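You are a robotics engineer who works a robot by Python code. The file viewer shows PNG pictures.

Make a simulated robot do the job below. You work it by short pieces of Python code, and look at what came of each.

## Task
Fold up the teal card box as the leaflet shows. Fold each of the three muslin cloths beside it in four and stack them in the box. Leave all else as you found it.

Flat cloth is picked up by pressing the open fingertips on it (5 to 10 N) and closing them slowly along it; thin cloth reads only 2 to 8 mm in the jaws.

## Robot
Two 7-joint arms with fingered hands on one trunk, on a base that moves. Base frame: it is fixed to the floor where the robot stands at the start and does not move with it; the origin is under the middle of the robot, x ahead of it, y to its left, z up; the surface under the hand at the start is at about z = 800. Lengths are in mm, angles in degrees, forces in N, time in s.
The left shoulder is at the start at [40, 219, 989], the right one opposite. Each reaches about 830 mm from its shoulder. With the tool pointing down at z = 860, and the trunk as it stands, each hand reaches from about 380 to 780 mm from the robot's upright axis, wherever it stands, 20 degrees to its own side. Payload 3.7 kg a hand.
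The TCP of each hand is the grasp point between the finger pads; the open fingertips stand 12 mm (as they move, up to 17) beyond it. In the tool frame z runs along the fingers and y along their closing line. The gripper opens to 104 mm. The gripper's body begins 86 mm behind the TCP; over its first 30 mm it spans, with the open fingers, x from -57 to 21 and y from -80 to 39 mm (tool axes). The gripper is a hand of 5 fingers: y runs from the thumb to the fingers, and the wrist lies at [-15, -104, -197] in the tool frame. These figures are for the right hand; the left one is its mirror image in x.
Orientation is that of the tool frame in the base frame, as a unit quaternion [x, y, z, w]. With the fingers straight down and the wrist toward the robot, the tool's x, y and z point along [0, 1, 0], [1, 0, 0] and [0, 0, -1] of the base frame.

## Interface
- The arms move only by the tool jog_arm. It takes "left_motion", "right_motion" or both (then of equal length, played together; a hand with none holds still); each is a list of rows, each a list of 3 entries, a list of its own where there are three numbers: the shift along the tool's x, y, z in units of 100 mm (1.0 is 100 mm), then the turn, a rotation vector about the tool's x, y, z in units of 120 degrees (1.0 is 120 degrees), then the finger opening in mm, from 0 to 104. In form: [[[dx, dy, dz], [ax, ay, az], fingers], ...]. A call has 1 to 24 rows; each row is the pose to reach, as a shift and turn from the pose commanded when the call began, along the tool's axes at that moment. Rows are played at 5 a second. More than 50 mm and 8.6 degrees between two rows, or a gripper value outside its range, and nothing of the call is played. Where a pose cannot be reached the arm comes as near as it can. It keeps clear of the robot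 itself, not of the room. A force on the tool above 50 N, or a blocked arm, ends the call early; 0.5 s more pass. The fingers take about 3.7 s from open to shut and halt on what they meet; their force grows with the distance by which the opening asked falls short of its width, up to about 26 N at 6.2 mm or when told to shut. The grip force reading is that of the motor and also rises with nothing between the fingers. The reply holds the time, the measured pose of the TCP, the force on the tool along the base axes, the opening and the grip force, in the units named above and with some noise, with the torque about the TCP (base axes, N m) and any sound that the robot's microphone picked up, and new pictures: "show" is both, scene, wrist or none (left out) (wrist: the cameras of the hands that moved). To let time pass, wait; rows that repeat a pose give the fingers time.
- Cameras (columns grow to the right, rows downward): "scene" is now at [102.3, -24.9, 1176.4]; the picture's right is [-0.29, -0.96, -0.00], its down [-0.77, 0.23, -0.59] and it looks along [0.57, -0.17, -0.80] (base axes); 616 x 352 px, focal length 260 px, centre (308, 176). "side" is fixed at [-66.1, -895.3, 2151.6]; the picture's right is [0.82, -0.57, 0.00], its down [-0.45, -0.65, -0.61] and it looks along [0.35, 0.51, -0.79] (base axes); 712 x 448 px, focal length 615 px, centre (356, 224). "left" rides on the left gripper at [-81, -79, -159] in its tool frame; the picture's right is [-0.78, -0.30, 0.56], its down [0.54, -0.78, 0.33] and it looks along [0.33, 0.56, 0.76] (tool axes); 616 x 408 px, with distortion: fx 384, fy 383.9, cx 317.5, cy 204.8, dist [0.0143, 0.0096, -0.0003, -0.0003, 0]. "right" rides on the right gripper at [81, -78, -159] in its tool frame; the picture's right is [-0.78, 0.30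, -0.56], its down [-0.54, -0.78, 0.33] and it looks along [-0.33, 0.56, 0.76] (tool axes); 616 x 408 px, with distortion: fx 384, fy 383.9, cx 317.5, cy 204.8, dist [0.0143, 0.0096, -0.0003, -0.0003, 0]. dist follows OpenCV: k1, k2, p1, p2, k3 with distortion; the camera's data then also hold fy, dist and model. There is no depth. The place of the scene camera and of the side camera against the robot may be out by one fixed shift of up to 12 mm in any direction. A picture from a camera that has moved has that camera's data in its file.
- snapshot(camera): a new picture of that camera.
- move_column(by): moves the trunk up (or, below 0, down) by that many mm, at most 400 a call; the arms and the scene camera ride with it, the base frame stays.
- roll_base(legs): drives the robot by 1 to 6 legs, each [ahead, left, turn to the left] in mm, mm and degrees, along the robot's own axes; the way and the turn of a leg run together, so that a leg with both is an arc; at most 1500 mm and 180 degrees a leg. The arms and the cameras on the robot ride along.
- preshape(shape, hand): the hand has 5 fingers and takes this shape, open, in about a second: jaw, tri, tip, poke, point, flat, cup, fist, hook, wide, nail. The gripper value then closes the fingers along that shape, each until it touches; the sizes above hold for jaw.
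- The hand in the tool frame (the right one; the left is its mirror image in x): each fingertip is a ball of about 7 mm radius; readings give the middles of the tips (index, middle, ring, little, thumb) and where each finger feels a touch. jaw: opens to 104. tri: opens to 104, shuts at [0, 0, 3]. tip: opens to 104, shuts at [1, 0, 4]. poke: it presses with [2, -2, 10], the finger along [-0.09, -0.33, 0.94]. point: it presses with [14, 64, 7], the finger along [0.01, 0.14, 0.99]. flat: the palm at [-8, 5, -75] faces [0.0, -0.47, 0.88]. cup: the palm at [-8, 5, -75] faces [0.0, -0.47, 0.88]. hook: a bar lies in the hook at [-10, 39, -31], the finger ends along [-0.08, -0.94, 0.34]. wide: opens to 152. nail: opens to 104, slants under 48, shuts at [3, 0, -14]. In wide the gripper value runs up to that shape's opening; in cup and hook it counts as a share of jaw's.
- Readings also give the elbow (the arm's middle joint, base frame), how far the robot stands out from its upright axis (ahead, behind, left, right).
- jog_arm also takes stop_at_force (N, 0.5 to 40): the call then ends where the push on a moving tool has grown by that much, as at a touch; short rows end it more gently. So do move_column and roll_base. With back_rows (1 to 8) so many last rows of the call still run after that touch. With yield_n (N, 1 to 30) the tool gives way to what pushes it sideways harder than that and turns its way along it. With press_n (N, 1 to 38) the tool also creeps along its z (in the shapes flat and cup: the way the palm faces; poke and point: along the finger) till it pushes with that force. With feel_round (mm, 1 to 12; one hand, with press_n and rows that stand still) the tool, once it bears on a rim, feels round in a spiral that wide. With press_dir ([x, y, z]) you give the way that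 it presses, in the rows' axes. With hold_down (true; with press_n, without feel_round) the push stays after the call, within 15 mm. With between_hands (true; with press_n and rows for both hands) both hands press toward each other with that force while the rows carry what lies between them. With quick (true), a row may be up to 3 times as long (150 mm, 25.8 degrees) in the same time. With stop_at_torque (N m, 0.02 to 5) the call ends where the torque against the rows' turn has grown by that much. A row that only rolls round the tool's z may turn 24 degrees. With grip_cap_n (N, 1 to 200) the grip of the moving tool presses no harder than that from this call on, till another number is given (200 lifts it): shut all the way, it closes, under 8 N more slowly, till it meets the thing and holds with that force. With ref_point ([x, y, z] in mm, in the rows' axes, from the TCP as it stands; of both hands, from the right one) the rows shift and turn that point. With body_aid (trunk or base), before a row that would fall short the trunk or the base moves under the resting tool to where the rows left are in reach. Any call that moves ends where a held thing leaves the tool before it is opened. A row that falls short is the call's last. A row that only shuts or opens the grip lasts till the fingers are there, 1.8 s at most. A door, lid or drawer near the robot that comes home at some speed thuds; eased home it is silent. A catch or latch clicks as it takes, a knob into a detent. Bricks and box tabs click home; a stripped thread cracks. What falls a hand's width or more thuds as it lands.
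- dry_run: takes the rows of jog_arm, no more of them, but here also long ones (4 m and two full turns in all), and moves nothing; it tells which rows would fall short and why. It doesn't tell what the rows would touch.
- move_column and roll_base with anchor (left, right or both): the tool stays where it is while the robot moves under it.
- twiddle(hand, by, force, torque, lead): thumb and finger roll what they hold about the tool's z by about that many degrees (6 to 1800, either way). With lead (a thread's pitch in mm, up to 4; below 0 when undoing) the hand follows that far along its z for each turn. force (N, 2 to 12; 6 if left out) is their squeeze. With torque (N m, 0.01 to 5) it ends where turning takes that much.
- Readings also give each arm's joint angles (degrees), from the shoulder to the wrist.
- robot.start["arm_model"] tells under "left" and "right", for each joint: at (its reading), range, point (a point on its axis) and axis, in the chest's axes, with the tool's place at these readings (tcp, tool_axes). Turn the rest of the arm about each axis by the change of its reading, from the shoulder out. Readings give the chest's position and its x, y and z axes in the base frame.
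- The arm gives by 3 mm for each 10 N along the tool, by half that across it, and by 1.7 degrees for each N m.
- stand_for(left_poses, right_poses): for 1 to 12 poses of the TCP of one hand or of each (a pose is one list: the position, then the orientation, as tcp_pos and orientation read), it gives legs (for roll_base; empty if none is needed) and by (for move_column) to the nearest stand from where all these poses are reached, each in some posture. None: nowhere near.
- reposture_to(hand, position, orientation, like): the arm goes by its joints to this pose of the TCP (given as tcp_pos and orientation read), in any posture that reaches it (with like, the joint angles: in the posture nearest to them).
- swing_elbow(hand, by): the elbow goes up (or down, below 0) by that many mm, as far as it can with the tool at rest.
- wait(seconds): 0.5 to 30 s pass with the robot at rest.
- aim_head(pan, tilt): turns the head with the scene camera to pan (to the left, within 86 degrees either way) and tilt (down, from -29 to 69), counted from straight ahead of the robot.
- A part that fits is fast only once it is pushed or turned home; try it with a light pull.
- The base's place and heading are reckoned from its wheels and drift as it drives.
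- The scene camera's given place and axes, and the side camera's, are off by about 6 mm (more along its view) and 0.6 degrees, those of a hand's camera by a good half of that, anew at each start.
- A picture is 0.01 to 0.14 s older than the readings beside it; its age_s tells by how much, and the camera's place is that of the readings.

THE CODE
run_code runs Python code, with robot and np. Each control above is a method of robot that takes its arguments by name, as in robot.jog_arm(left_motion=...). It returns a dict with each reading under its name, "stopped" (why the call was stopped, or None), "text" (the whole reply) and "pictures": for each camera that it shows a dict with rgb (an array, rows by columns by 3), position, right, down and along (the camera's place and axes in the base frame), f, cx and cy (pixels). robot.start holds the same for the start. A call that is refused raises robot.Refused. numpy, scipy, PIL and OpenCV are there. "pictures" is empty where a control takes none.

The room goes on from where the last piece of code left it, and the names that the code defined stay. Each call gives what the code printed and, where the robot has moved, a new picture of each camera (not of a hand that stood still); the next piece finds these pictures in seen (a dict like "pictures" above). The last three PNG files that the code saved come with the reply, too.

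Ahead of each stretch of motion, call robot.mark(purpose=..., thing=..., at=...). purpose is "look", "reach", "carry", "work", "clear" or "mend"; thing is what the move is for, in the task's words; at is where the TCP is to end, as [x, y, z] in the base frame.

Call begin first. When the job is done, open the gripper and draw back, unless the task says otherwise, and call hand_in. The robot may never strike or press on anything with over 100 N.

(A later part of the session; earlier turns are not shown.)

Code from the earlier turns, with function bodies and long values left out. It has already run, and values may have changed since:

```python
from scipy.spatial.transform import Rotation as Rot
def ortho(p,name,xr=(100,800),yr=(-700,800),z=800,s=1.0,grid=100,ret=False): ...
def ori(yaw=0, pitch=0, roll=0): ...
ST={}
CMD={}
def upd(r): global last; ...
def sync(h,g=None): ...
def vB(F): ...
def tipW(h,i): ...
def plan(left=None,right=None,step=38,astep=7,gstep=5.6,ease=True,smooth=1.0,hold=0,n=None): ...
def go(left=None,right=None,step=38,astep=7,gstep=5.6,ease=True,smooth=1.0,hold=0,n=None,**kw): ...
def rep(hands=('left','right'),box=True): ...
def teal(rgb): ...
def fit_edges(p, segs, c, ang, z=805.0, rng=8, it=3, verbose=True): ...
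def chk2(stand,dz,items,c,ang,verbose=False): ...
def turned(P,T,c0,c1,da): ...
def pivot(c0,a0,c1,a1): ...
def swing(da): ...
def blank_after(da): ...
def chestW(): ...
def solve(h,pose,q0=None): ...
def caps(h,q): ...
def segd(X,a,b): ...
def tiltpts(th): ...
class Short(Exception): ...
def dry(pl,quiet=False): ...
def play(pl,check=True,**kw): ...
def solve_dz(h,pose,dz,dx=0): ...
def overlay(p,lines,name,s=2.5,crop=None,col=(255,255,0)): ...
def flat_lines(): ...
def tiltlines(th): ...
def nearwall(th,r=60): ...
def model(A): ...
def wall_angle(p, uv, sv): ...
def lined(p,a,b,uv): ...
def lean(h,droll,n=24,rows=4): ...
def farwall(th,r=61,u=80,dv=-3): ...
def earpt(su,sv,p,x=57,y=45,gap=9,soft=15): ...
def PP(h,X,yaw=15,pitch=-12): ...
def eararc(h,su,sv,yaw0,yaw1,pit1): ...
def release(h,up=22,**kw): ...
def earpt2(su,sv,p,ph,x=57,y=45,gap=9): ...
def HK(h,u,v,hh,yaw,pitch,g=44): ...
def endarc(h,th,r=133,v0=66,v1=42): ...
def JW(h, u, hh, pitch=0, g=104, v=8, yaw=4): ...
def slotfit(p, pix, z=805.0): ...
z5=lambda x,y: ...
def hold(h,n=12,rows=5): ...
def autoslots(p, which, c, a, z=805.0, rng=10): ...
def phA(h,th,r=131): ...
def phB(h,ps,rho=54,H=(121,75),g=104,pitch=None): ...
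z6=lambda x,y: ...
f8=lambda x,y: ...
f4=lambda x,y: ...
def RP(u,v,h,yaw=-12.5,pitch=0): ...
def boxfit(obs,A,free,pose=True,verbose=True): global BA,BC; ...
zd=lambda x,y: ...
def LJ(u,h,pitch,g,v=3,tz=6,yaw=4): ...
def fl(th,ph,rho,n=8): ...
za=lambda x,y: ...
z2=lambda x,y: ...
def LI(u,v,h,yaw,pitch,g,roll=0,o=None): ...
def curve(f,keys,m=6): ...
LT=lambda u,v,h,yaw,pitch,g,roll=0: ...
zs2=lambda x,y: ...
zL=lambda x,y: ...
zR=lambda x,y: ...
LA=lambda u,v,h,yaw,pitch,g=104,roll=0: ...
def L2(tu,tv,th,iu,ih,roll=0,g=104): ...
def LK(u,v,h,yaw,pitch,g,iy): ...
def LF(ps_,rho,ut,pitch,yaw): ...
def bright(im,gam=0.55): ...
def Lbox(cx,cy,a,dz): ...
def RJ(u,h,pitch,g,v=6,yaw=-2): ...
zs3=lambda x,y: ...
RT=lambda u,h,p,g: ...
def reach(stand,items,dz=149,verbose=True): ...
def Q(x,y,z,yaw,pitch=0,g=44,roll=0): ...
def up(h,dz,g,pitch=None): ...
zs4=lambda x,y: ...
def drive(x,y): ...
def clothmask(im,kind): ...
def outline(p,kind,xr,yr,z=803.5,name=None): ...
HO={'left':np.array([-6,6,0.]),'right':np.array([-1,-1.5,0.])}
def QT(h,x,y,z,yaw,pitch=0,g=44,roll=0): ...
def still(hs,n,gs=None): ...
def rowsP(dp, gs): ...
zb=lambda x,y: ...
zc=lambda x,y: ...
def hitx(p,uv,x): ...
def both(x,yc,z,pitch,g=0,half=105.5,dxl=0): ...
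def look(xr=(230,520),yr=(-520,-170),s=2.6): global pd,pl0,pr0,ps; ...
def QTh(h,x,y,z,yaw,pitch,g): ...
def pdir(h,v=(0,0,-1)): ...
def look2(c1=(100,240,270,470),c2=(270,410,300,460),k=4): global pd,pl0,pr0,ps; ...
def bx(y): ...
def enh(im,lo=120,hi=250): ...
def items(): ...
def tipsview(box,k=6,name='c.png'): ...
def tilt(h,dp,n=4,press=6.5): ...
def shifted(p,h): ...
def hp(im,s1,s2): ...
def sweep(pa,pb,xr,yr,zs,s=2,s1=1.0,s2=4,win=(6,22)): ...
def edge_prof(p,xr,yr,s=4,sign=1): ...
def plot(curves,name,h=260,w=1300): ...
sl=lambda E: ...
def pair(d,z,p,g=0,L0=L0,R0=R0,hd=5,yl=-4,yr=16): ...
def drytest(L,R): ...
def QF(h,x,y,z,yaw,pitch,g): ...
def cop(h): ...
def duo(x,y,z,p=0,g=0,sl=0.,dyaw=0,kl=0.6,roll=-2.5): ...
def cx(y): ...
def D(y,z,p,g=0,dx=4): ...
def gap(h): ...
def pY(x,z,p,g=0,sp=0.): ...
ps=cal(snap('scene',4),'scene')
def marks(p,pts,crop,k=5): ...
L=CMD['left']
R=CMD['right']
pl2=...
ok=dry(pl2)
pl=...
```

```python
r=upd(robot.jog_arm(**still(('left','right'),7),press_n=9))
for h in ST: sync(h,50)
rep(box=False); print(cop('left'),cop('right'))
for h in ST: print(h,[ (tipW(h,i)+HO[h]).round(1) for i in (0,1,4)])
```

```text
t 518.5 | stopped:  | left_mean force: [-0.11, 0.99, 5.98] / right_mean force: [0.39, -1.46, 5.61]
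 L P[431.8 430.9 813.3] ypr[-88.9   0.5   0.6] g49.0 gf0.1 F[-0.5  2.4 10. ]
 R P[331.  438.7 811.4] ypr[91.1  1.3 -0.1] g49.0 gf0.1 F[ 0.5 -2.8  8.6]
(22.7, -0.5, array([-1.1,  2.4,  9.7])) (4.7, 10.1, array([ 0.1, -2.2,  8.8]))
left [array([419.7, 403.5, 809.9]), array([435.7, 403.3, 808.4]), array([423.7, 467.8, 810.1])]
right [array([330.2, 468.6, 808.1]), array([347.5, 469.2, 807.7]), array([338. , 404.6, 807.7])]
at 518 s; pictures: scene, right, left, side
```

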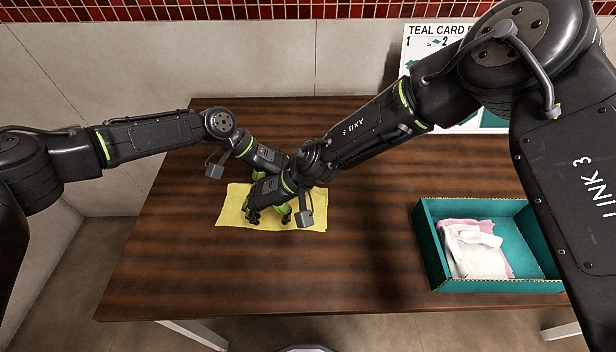

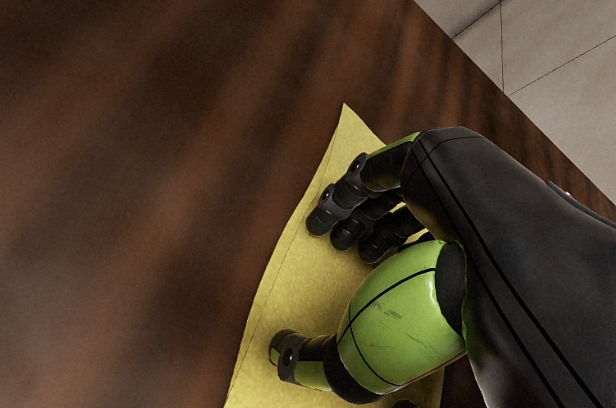

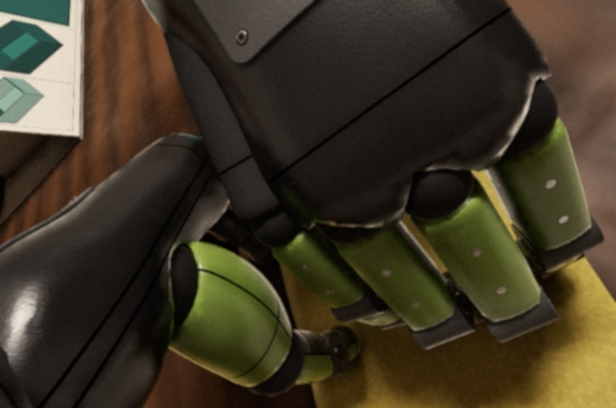

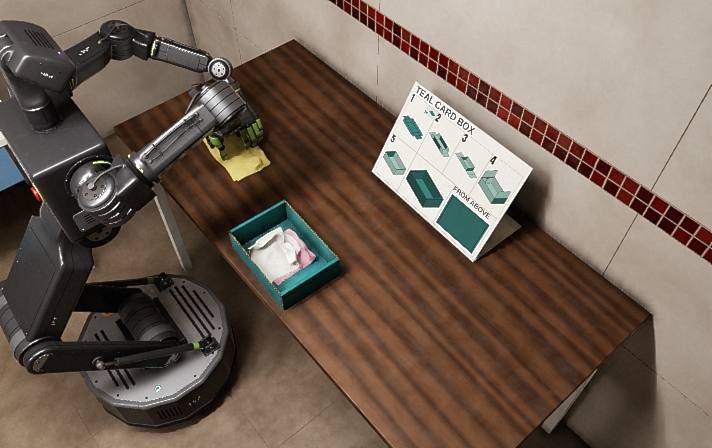

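```python
rl,_=tilt('left',0.55,4); rr,_=tilt('right',0.05,4)
r=upd(robot.jog_arm(left_motion=rl,right_motion=rr,press_n=9))
for h in ST: sync(h,50)
print(cop('left'),cop('right'))
if abs(cop('right')[0])<14 and abs(cop('left')[0])<14:
    robot.mark(purpose='work',thing='yellow muslin cloth, second fold',at=[380,436,813])
    r=upd(robot.jog_arm(**still(('left','right'),4,[0]*4),press_n=8.5))
    for h in ST: sync(h,0)
    rep(box=False); print(gap('left'),gap('right'),ST['left']['tips'].round(0).tolist(),ST['right']['tips'].round(0).tolist())
look((240,520),(260,630),2.7)
```

```text
(-18.4, 8.5, array([-0.3,  0.6,  8.6])) (-9.7, 6.4, array([ 0.1, -1.6, 11.2]))
at 520 s; pictures: scene, side, a.png, b.png, c.png
```

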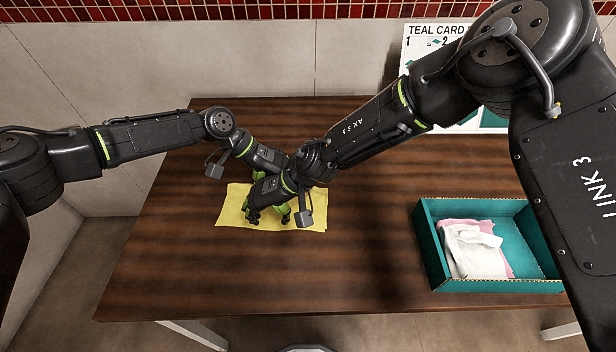

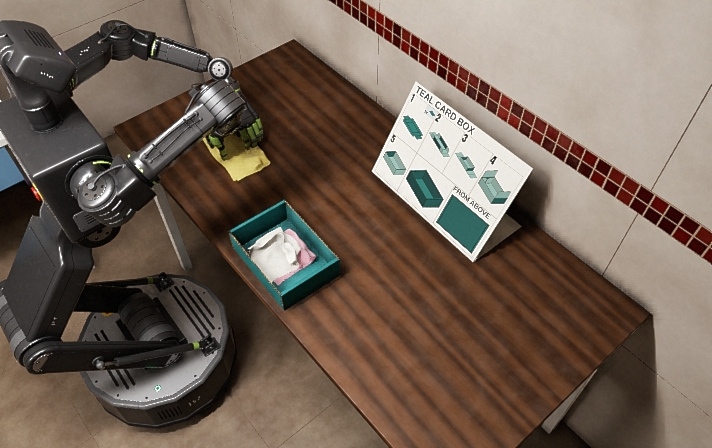

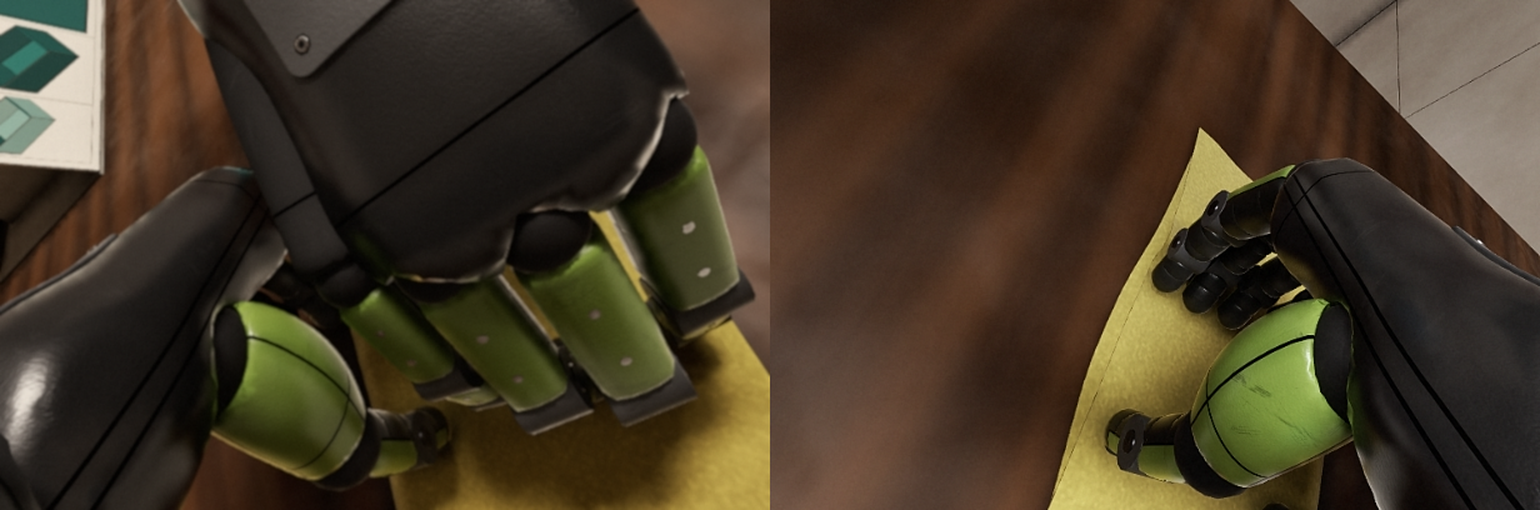

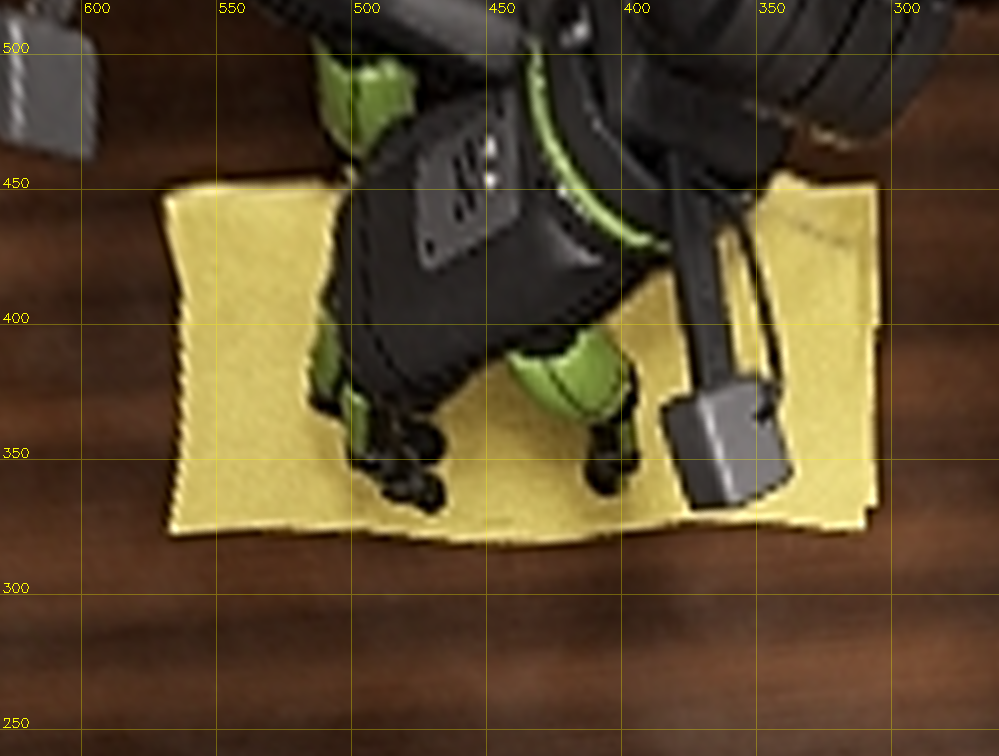

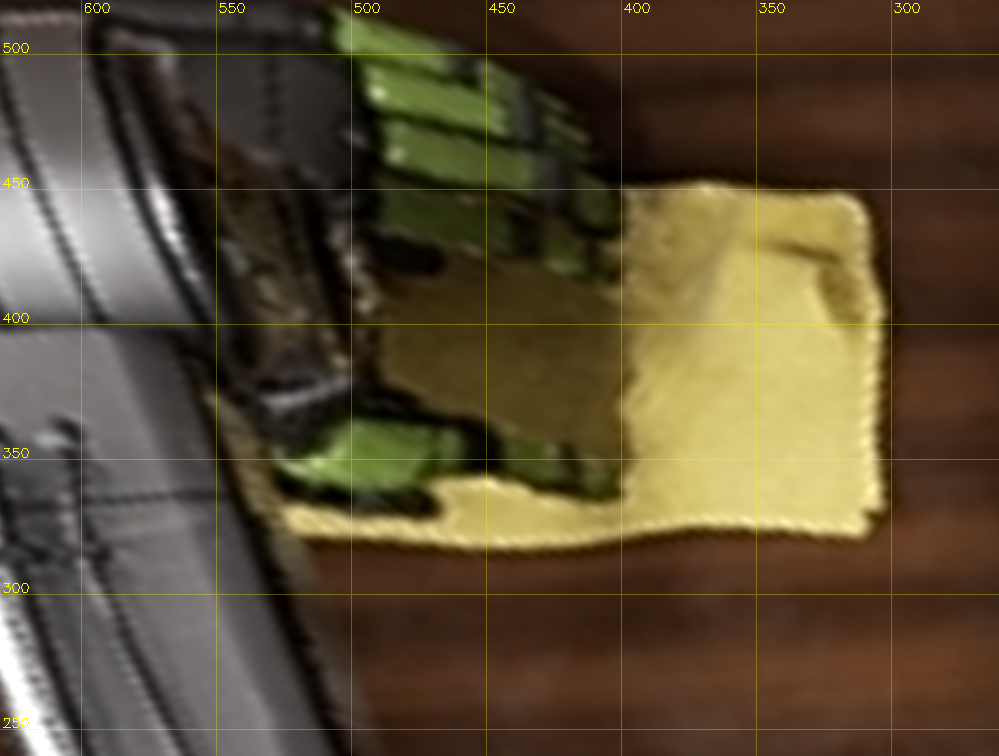

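```python
robot.mark(purpose='work',thing='yellow muslin cloth, second fold',at=[380,436,813])
rl,_=tilt('left',-0.25,6); rr,_=tilt('right',-0.1,6)
for rows_ in (rl,rr):
    for i in range(2,6): rows_[i][2]=0.
r=upd(robot.jog_arm(left_motion=rl,right_motion=rr,press_n=8.5))
for h in ST: sync(h,0)
rep(box=False); print(gap('left'),gap('right'),ST['left']['tips'].round(0).tolist(),ST['right']['tips'].round(0).tolist())
look((240,520),(260,630),2.7)
```

```text
t 523.9 | stopped:  | left_mean force: [-0.31, 0.66, 8.38] / right_mean force: [1.06, 0.08, 8.46]
 L P[432.  430.8 813.6] ypr[-89.    0.6   0.6] g0.0 gf26.0 F[-0.5  0.5  7.5]
 R P[330.9 439.1 811.6] ypr[91.1  1.  -0.2] g0.0 gf26.0 F[0.4 0.3 9.2]
15.0 16.5 [[-6.0, 4.0, 5.0], [6.0, 3.0, 4.0], [28.0, 0.0, -0.0], [43.0, 2.0, -12.0], [-2.0, -10.0, 4.0]] [[6.0, 4.0, 4.0], [-12.0, 2.0, 5.0], [-28.0, -0.0, 2.0], [-42.0, 1.0, -12.0], [-1.0, -11.0, 3.0]]
at 525 s; pictures: scene, right, left, side, a.png, b.png, c.png
```

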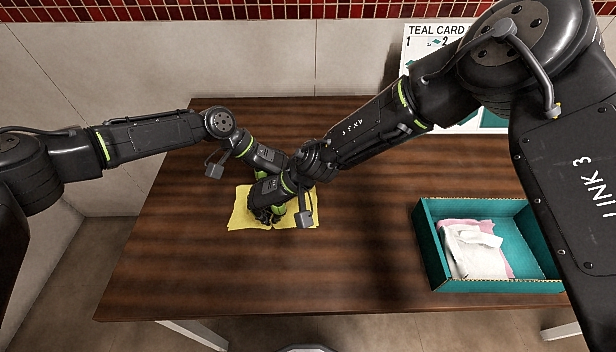

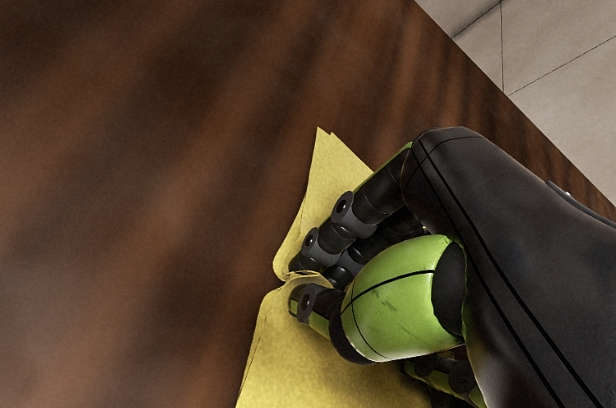

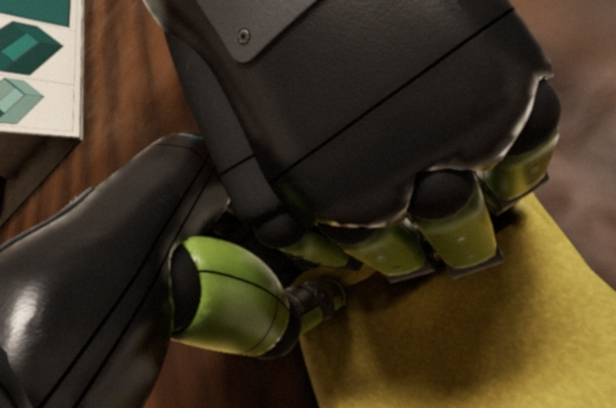

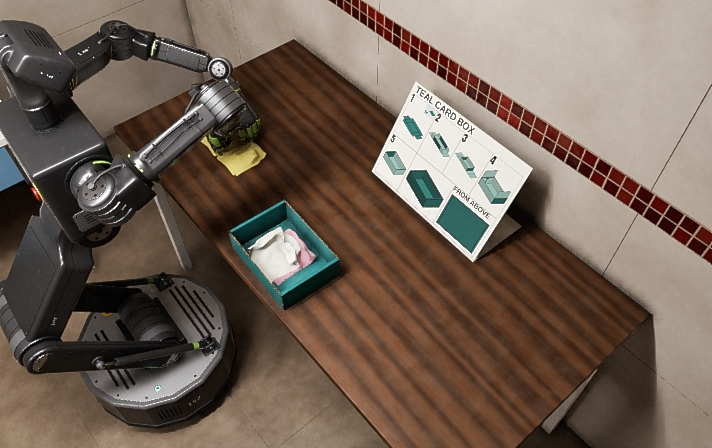

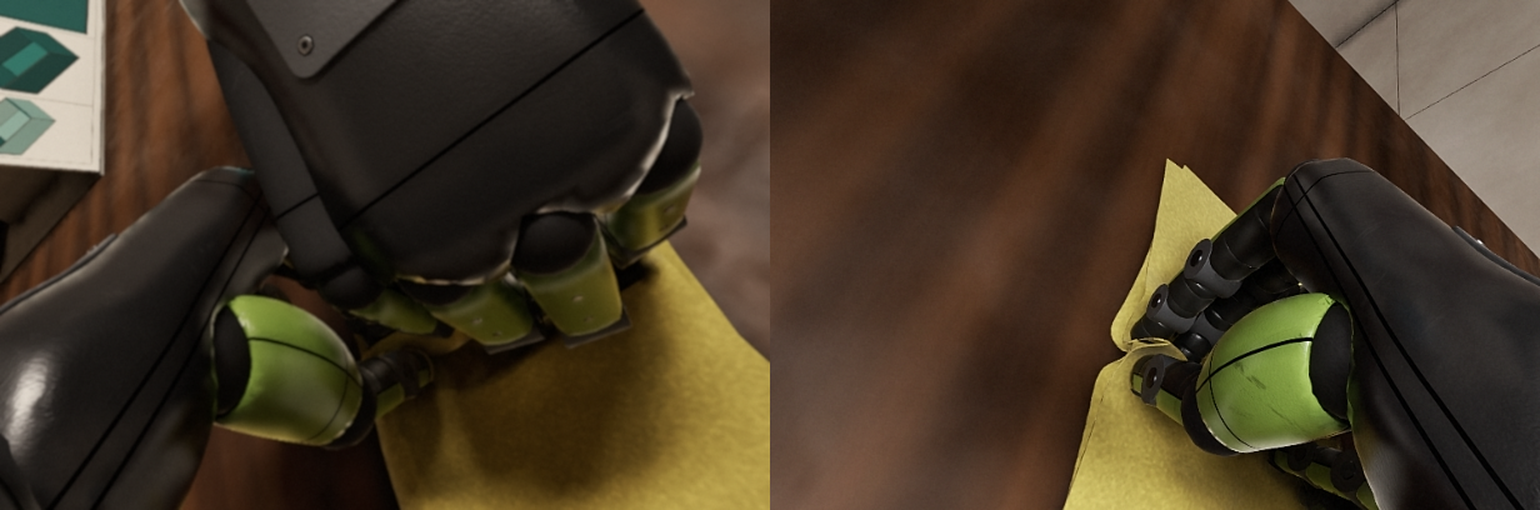

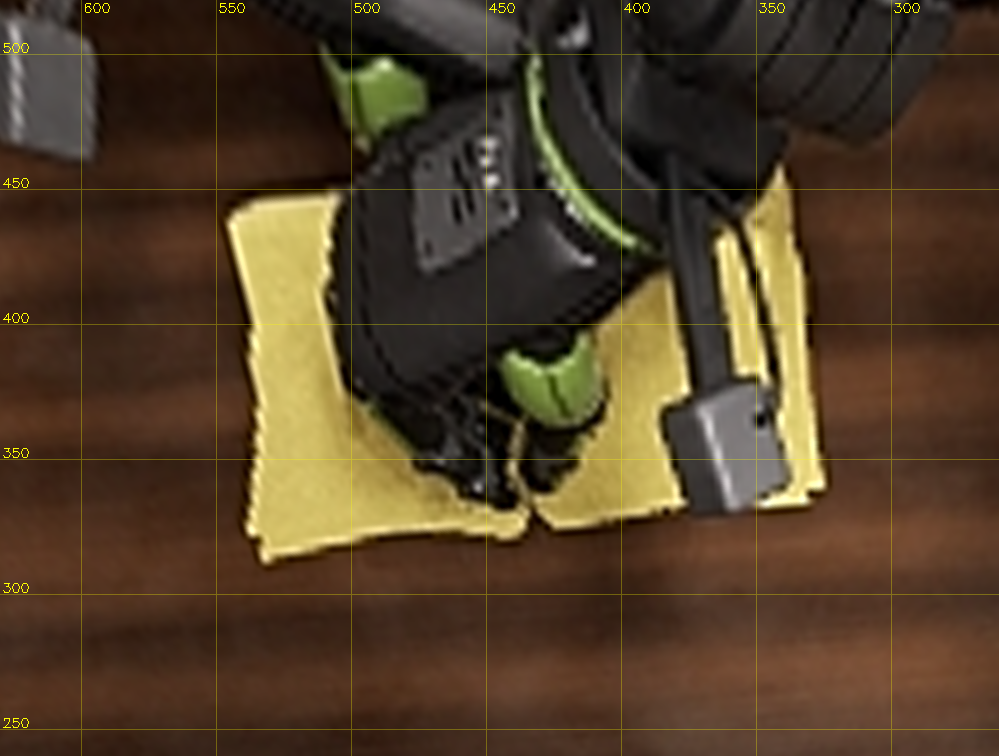

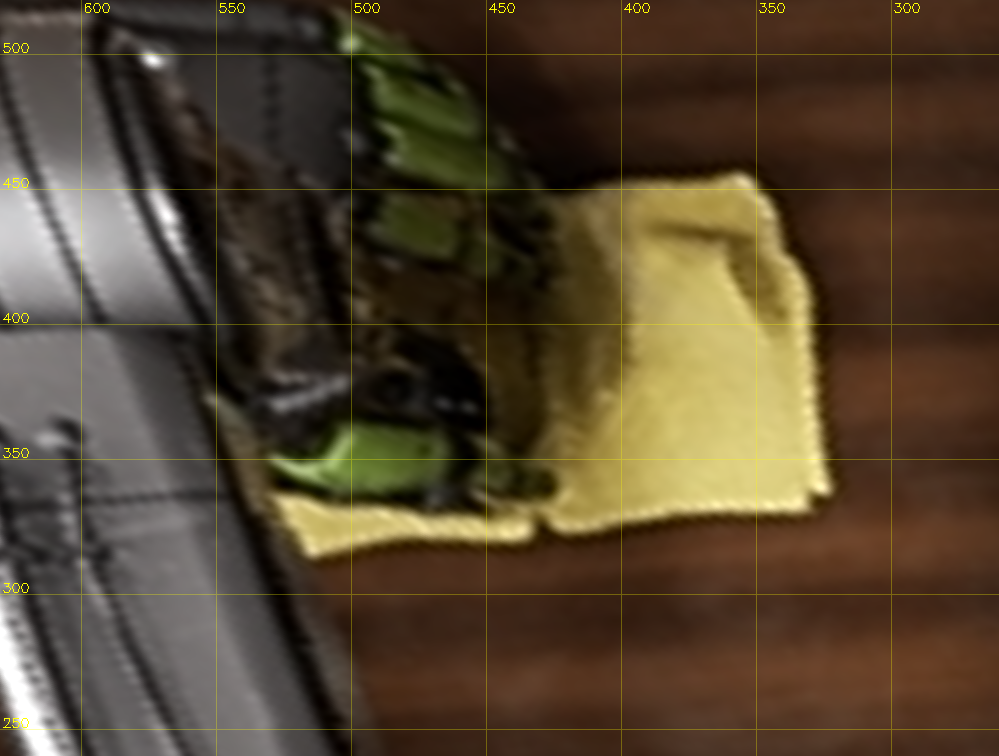

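```python
L=CMD['left'];R=CMD['right']
go(left=[(L[0]+[-0.5,0,75],L[1],0)],right=[(R[0]+[0.5,0,75],R[1],0)],step=15)
for h in ST: sync(h,0)
rep(box=False); print(gap('left'),gap('right'),ST['left']['tips'].round(0).tolist(),ST['right']['tips'].round(0).tolist())
look2((130,270,170,370),(60,200,160,320))
```

```text
!! left off by 4.8 [-0.8  1.2 -4.6]
!! right off by 4.8 [-0.  -1.  -4.7]
t 529.1 | stopped:  | 
 L P[430.7 432.  884. ] ypr[-89.    0.5   0.5] g0.0 gf25.1 F[-0.7 -0.1  0.1]
 R P[331.4 438.1 881.9] ypr[91.4  0.7 -0.1] g0.0 gf25.7 F[ 1.1 -0.4 -0.3]
16.2 14.9 [[-6.0, 5.0, 6.0], [14.0, 2.0, 4.0], [28.0, 0.0, -0.0], [43.0, 2.0, -12.0], [-2.0, -10.0, 3.0]] [[6.0, 4.0, 4.0], [-12.0, 3.0, 5.0], [-28.0, -0.0, 2.0], [-42.0, 1.0, -12.0], [-0.0, -10.0, 3.0]]
at 529 s; pictures: scene, right, left, side, a.png, b.png
```

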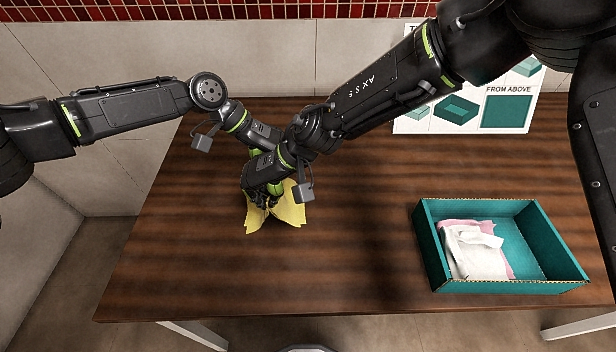

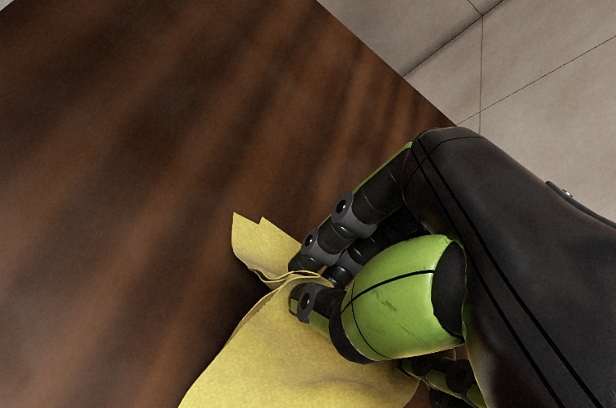

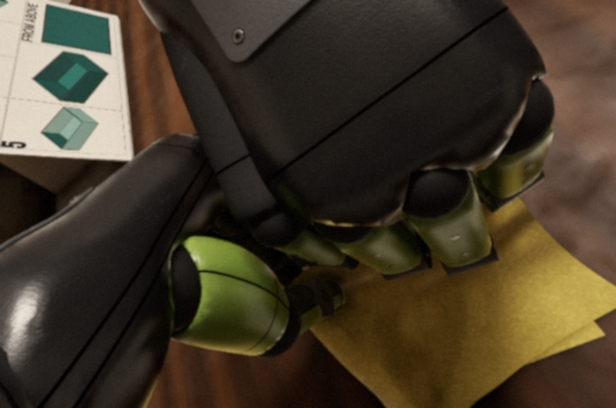

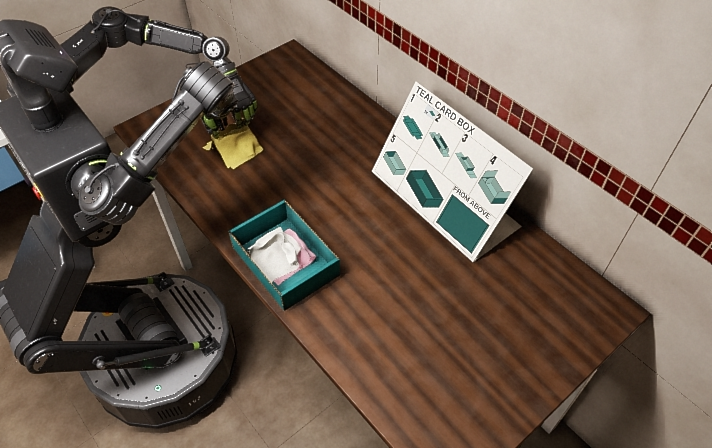

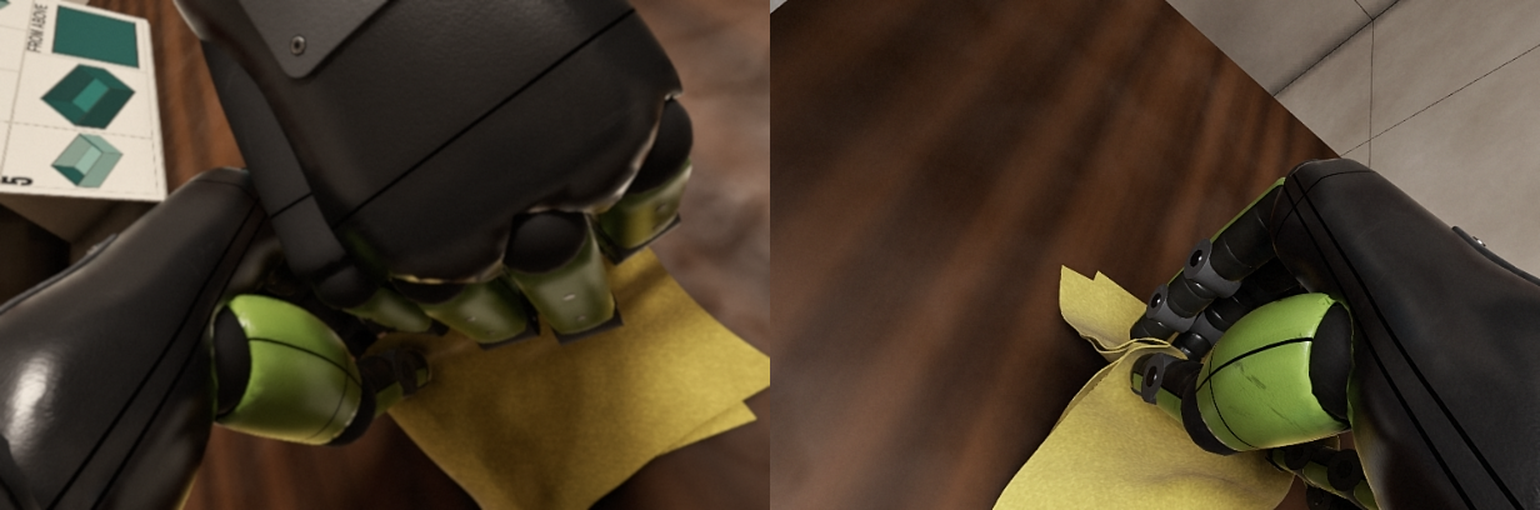

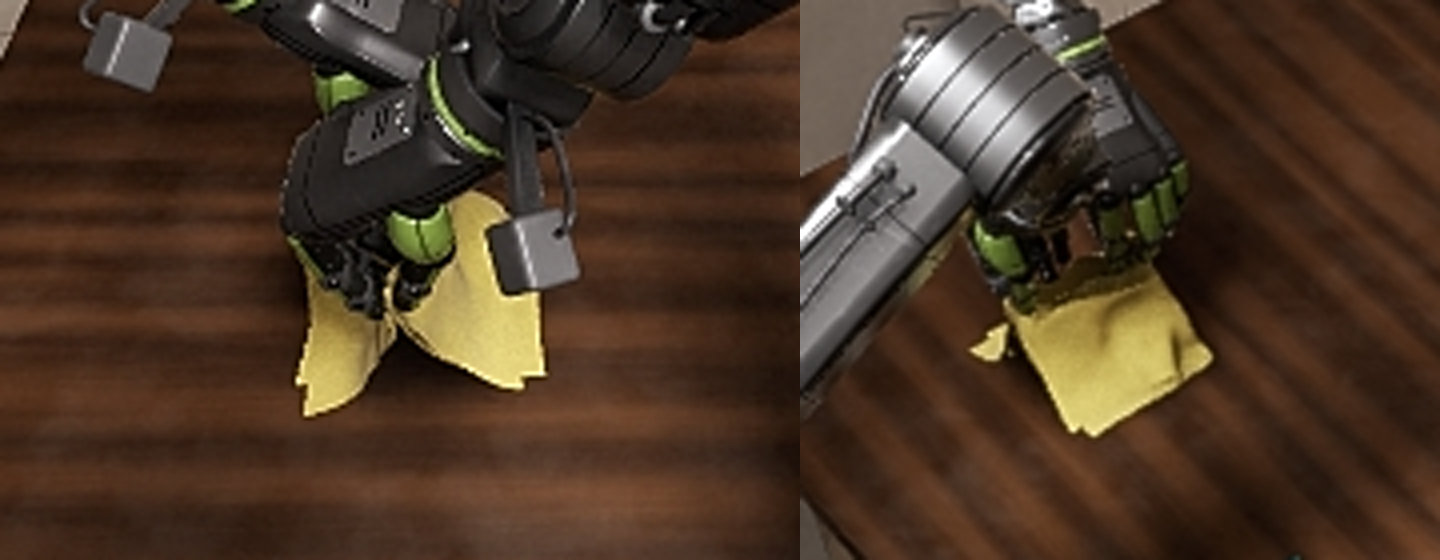

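```python
robot.mark(purpose='carry',thing='yellow muslin cloth into the box',at=[336,325,1018])
L0=CMD['left'][0].copy();R0=CMD['right'][0].copy(); C0=(L0+R0)/2; DV=(L0-R0)/2; print(C0,DV)
def duo(x,y,z,p=0,g=0,sl=0.,dyaw=0,kr=0.8,roll=-2.):
    # p>0: tips lead toward -y
    Rz=Rot.from_euler('z',dyaw,degrees=True).as_matrix(); d=Rz@(DV-[sl/2,0,0]); c=np.array([x,y,z],float)
    return (c+d,ori(-89+dyaw,0.5+p,0.5),g),(c-d,ori(91.3+dyaw,0.7-p*kr,roll),g)
WP=[duo(C0[0],C0[1],945,0,sl=1.,roll=-1.2),duo(C0[0]-15,C0[1]-35,1000,0,sl=2,dyaw=1),duo(C0[0]-45,C0[1]-110,1018,0,sl=3,dyaw=2)]
I=[]
for y,z,p in[(112,1018,0),(55,1010,2),(52,960,6),(0,900,14),(-62,840,20),(-62,920,10)]:
    l,r_=duo(cx(y)+4,y,z,p,sl=5.5,dyaw=3)
    I+=[('left',tuple(l[0].round()),-86,p),('right',tuple(r_[0].round()),94,-0.8*p)]
e=reach((-85,111,4),I); print(e)
pl=plan(left=[w[0] for w in WP],right=[w[1] for w in WP],step=22); play(pl); rep(box=False)
print(gap('left'),gap('right'))
look2((130,300,200,420),(80,250,150,310))
```

```text
[381.  435.1 883. ] [49.7 -3.1  1.1]
  left  (np.float64(327.0), np.float64(111.0), np.float64(1019.0)) -86 0 [108.  27. -98. 101. 119. -53. -23.] 0.0
  right (np.float64(233.0), np.float64(113.0), np.float64(1017.0)) 94 -0.0 [ 150.   21. -143.  125.    2.   24.  111.] 0.0
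  left  (np.float64(331.0), np.float64(54.0), np.float64(1011.0)) -86 2 [105.  19. -97.  96. 116. -49. -19.] 0.0
  right (np.float64(237.0), np.float64(56.0), np.float64(1009.0)) 94 -1.6 [ 148.   35. -143.  128.  -23.   30.  126.] 0.0
  left  (np.float64(331.0), np.float64(51.0), np.float64(961.0)) -86 6 [ 98.  21. -98.  99. 110. -42. -20.] 0.0
  right (np.float64(237.0), np.float64(53.0), np.float64(959.0)) 94 -4.800000000000001 [ 140.   33. -143.  129.  -37.   25.  135.] 0.0
  left  (np.float64(334.0), np.float64(-1.0), np.float64(901.0)) -86 14 [  88.   15. -101.   94.  106.  -29.  -23.] 0.0
  right (np.float64(240.0), np.float64(1.0), np.float64(899.0)) 94 -11.200000000000001 [ 129.   41. -143.  130.  -65.   30.  151.] 0.0
  left  (np.float64(338.0), np.float64(-63.0), np.float64(841.0)) -86 20 [ 76.   7. -99.  82. 104. -23. -31.] 0.0
  right (np.float64(244.0), np.float64(-61.0), np.float64(839.0)) 94 -16.0 [ 118.   52. -143.  128.  -82.   37.  151.] 0.0
  left  (np.float64(338.0), np.float64(-63.0), np.float64(921.0)) -86 10 [  93.    3. -101.   83.  107.  -34.  -18.] 0.0
  right (np.float64(244.0), np.float64(-61.0), np.float64(919.0)) 94 -8.0 [ 133.   61. -143.  130.  -61.   44.  135.] 0.0
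[0. 0. 0. 0. 0. 0. 0. 0. 0. 0. 0. 0.]
t 532.4 | stopped:  | 
 L P[ 384.6  323.6 1019.3] ypr[-87.1   0.6   0.1] g0.0 gf26.4 F[-1.3  0.1  0. ]
 R P[ 287.1  325.7 1016.2] ypr[92.8  1.  -2. ] g0.0 gf26.1 F[ 2.  -0.2 -0.3]
16.2 14.9
at 533 s; pictures: scene, right, left, side, a.png, b.png
```

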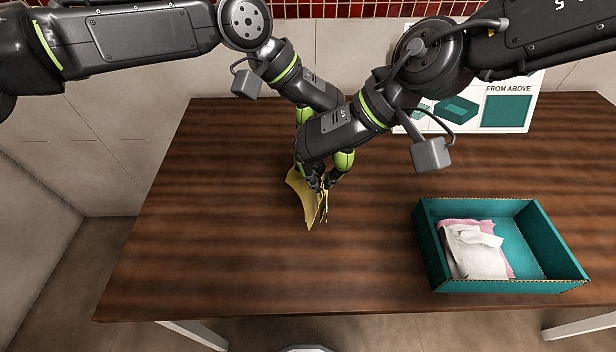

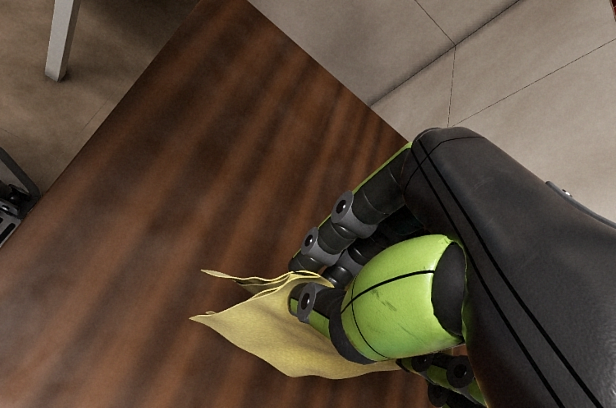

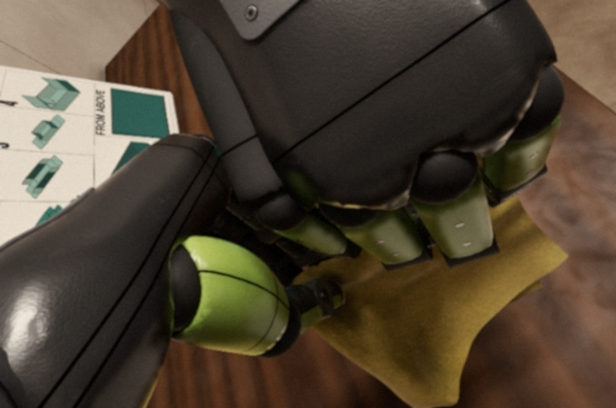

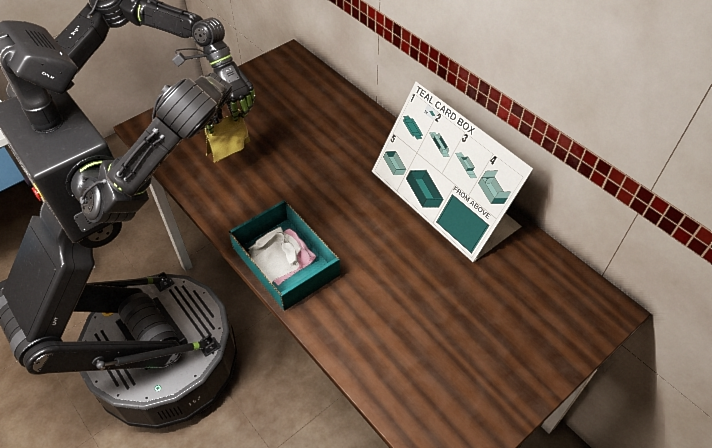

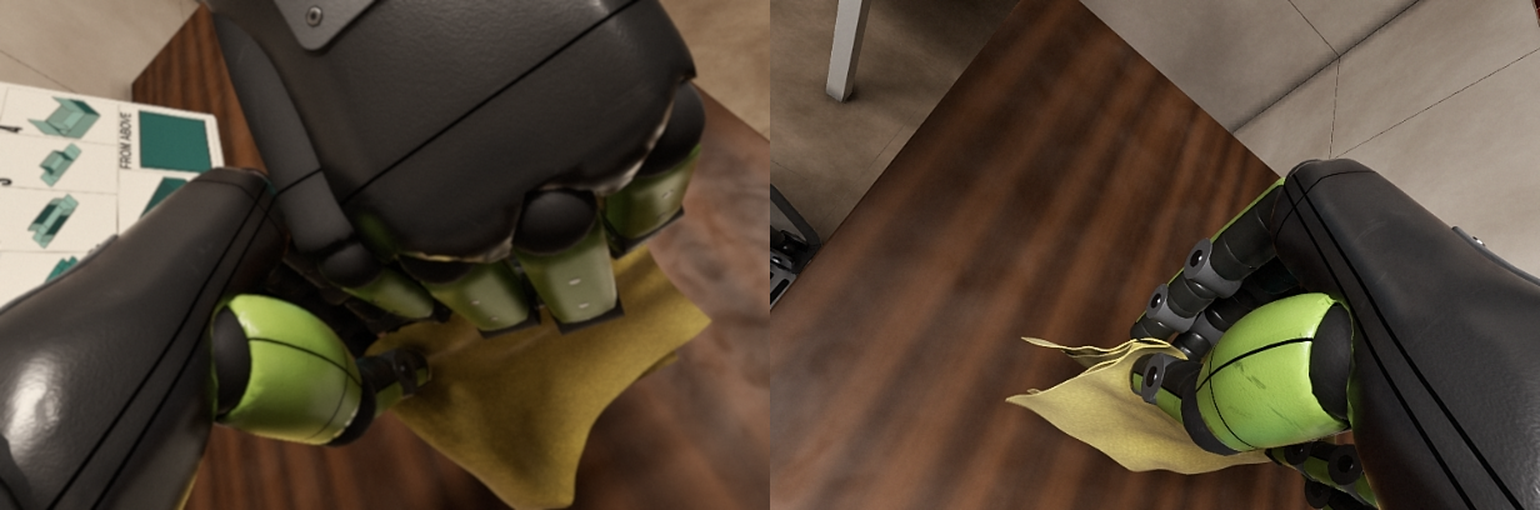

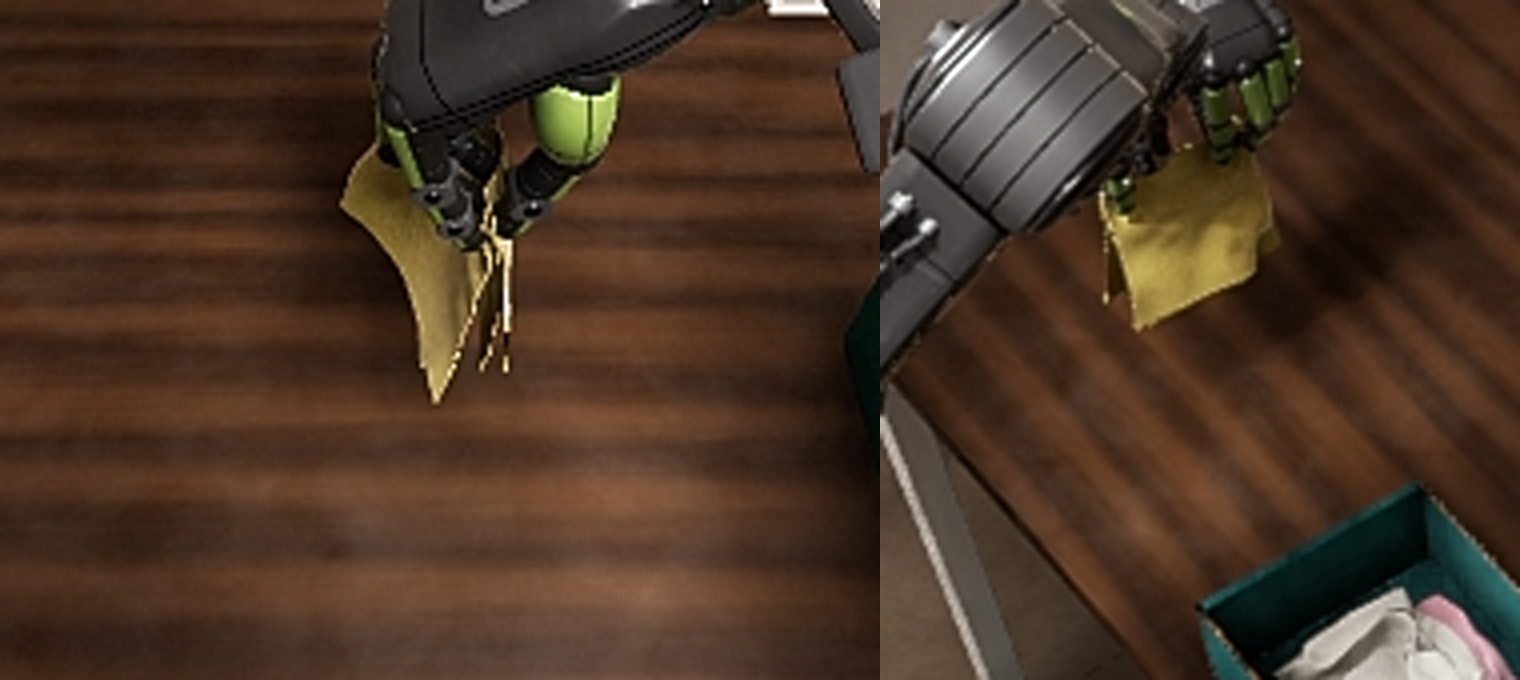

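```python
drive(-88,110); rep(box=False); print(gap('left'),gap('right'))
HO['left']=np.array([-7.5,3,0.]); HO['right']=np.array([1,-1.5,0.])
look2((130,300,260,480),(170,340,190,350)); ortho(ps,'c.png',(190,420),(-170,170),880,3.2,50)
```

```text
None [-82.6, 110.9, 4.2]
t 535.0 | stopped:  | 
 L P[ 374.   109.4 1019.6] ypr[-87.1   0.5   0.1] g0.0 gf25.9 F[-1.2 -0.5  0.1]
 R P[ 276.7  111.2 1017.3] ypr[92.9  0.9 -2. ] g0.0 gf25.8 F[ 2.1  0.1 -0.8]
16.2 14.9
at 536 s; pictures: scene, right, left, side, a.png, b.png, c.png
```

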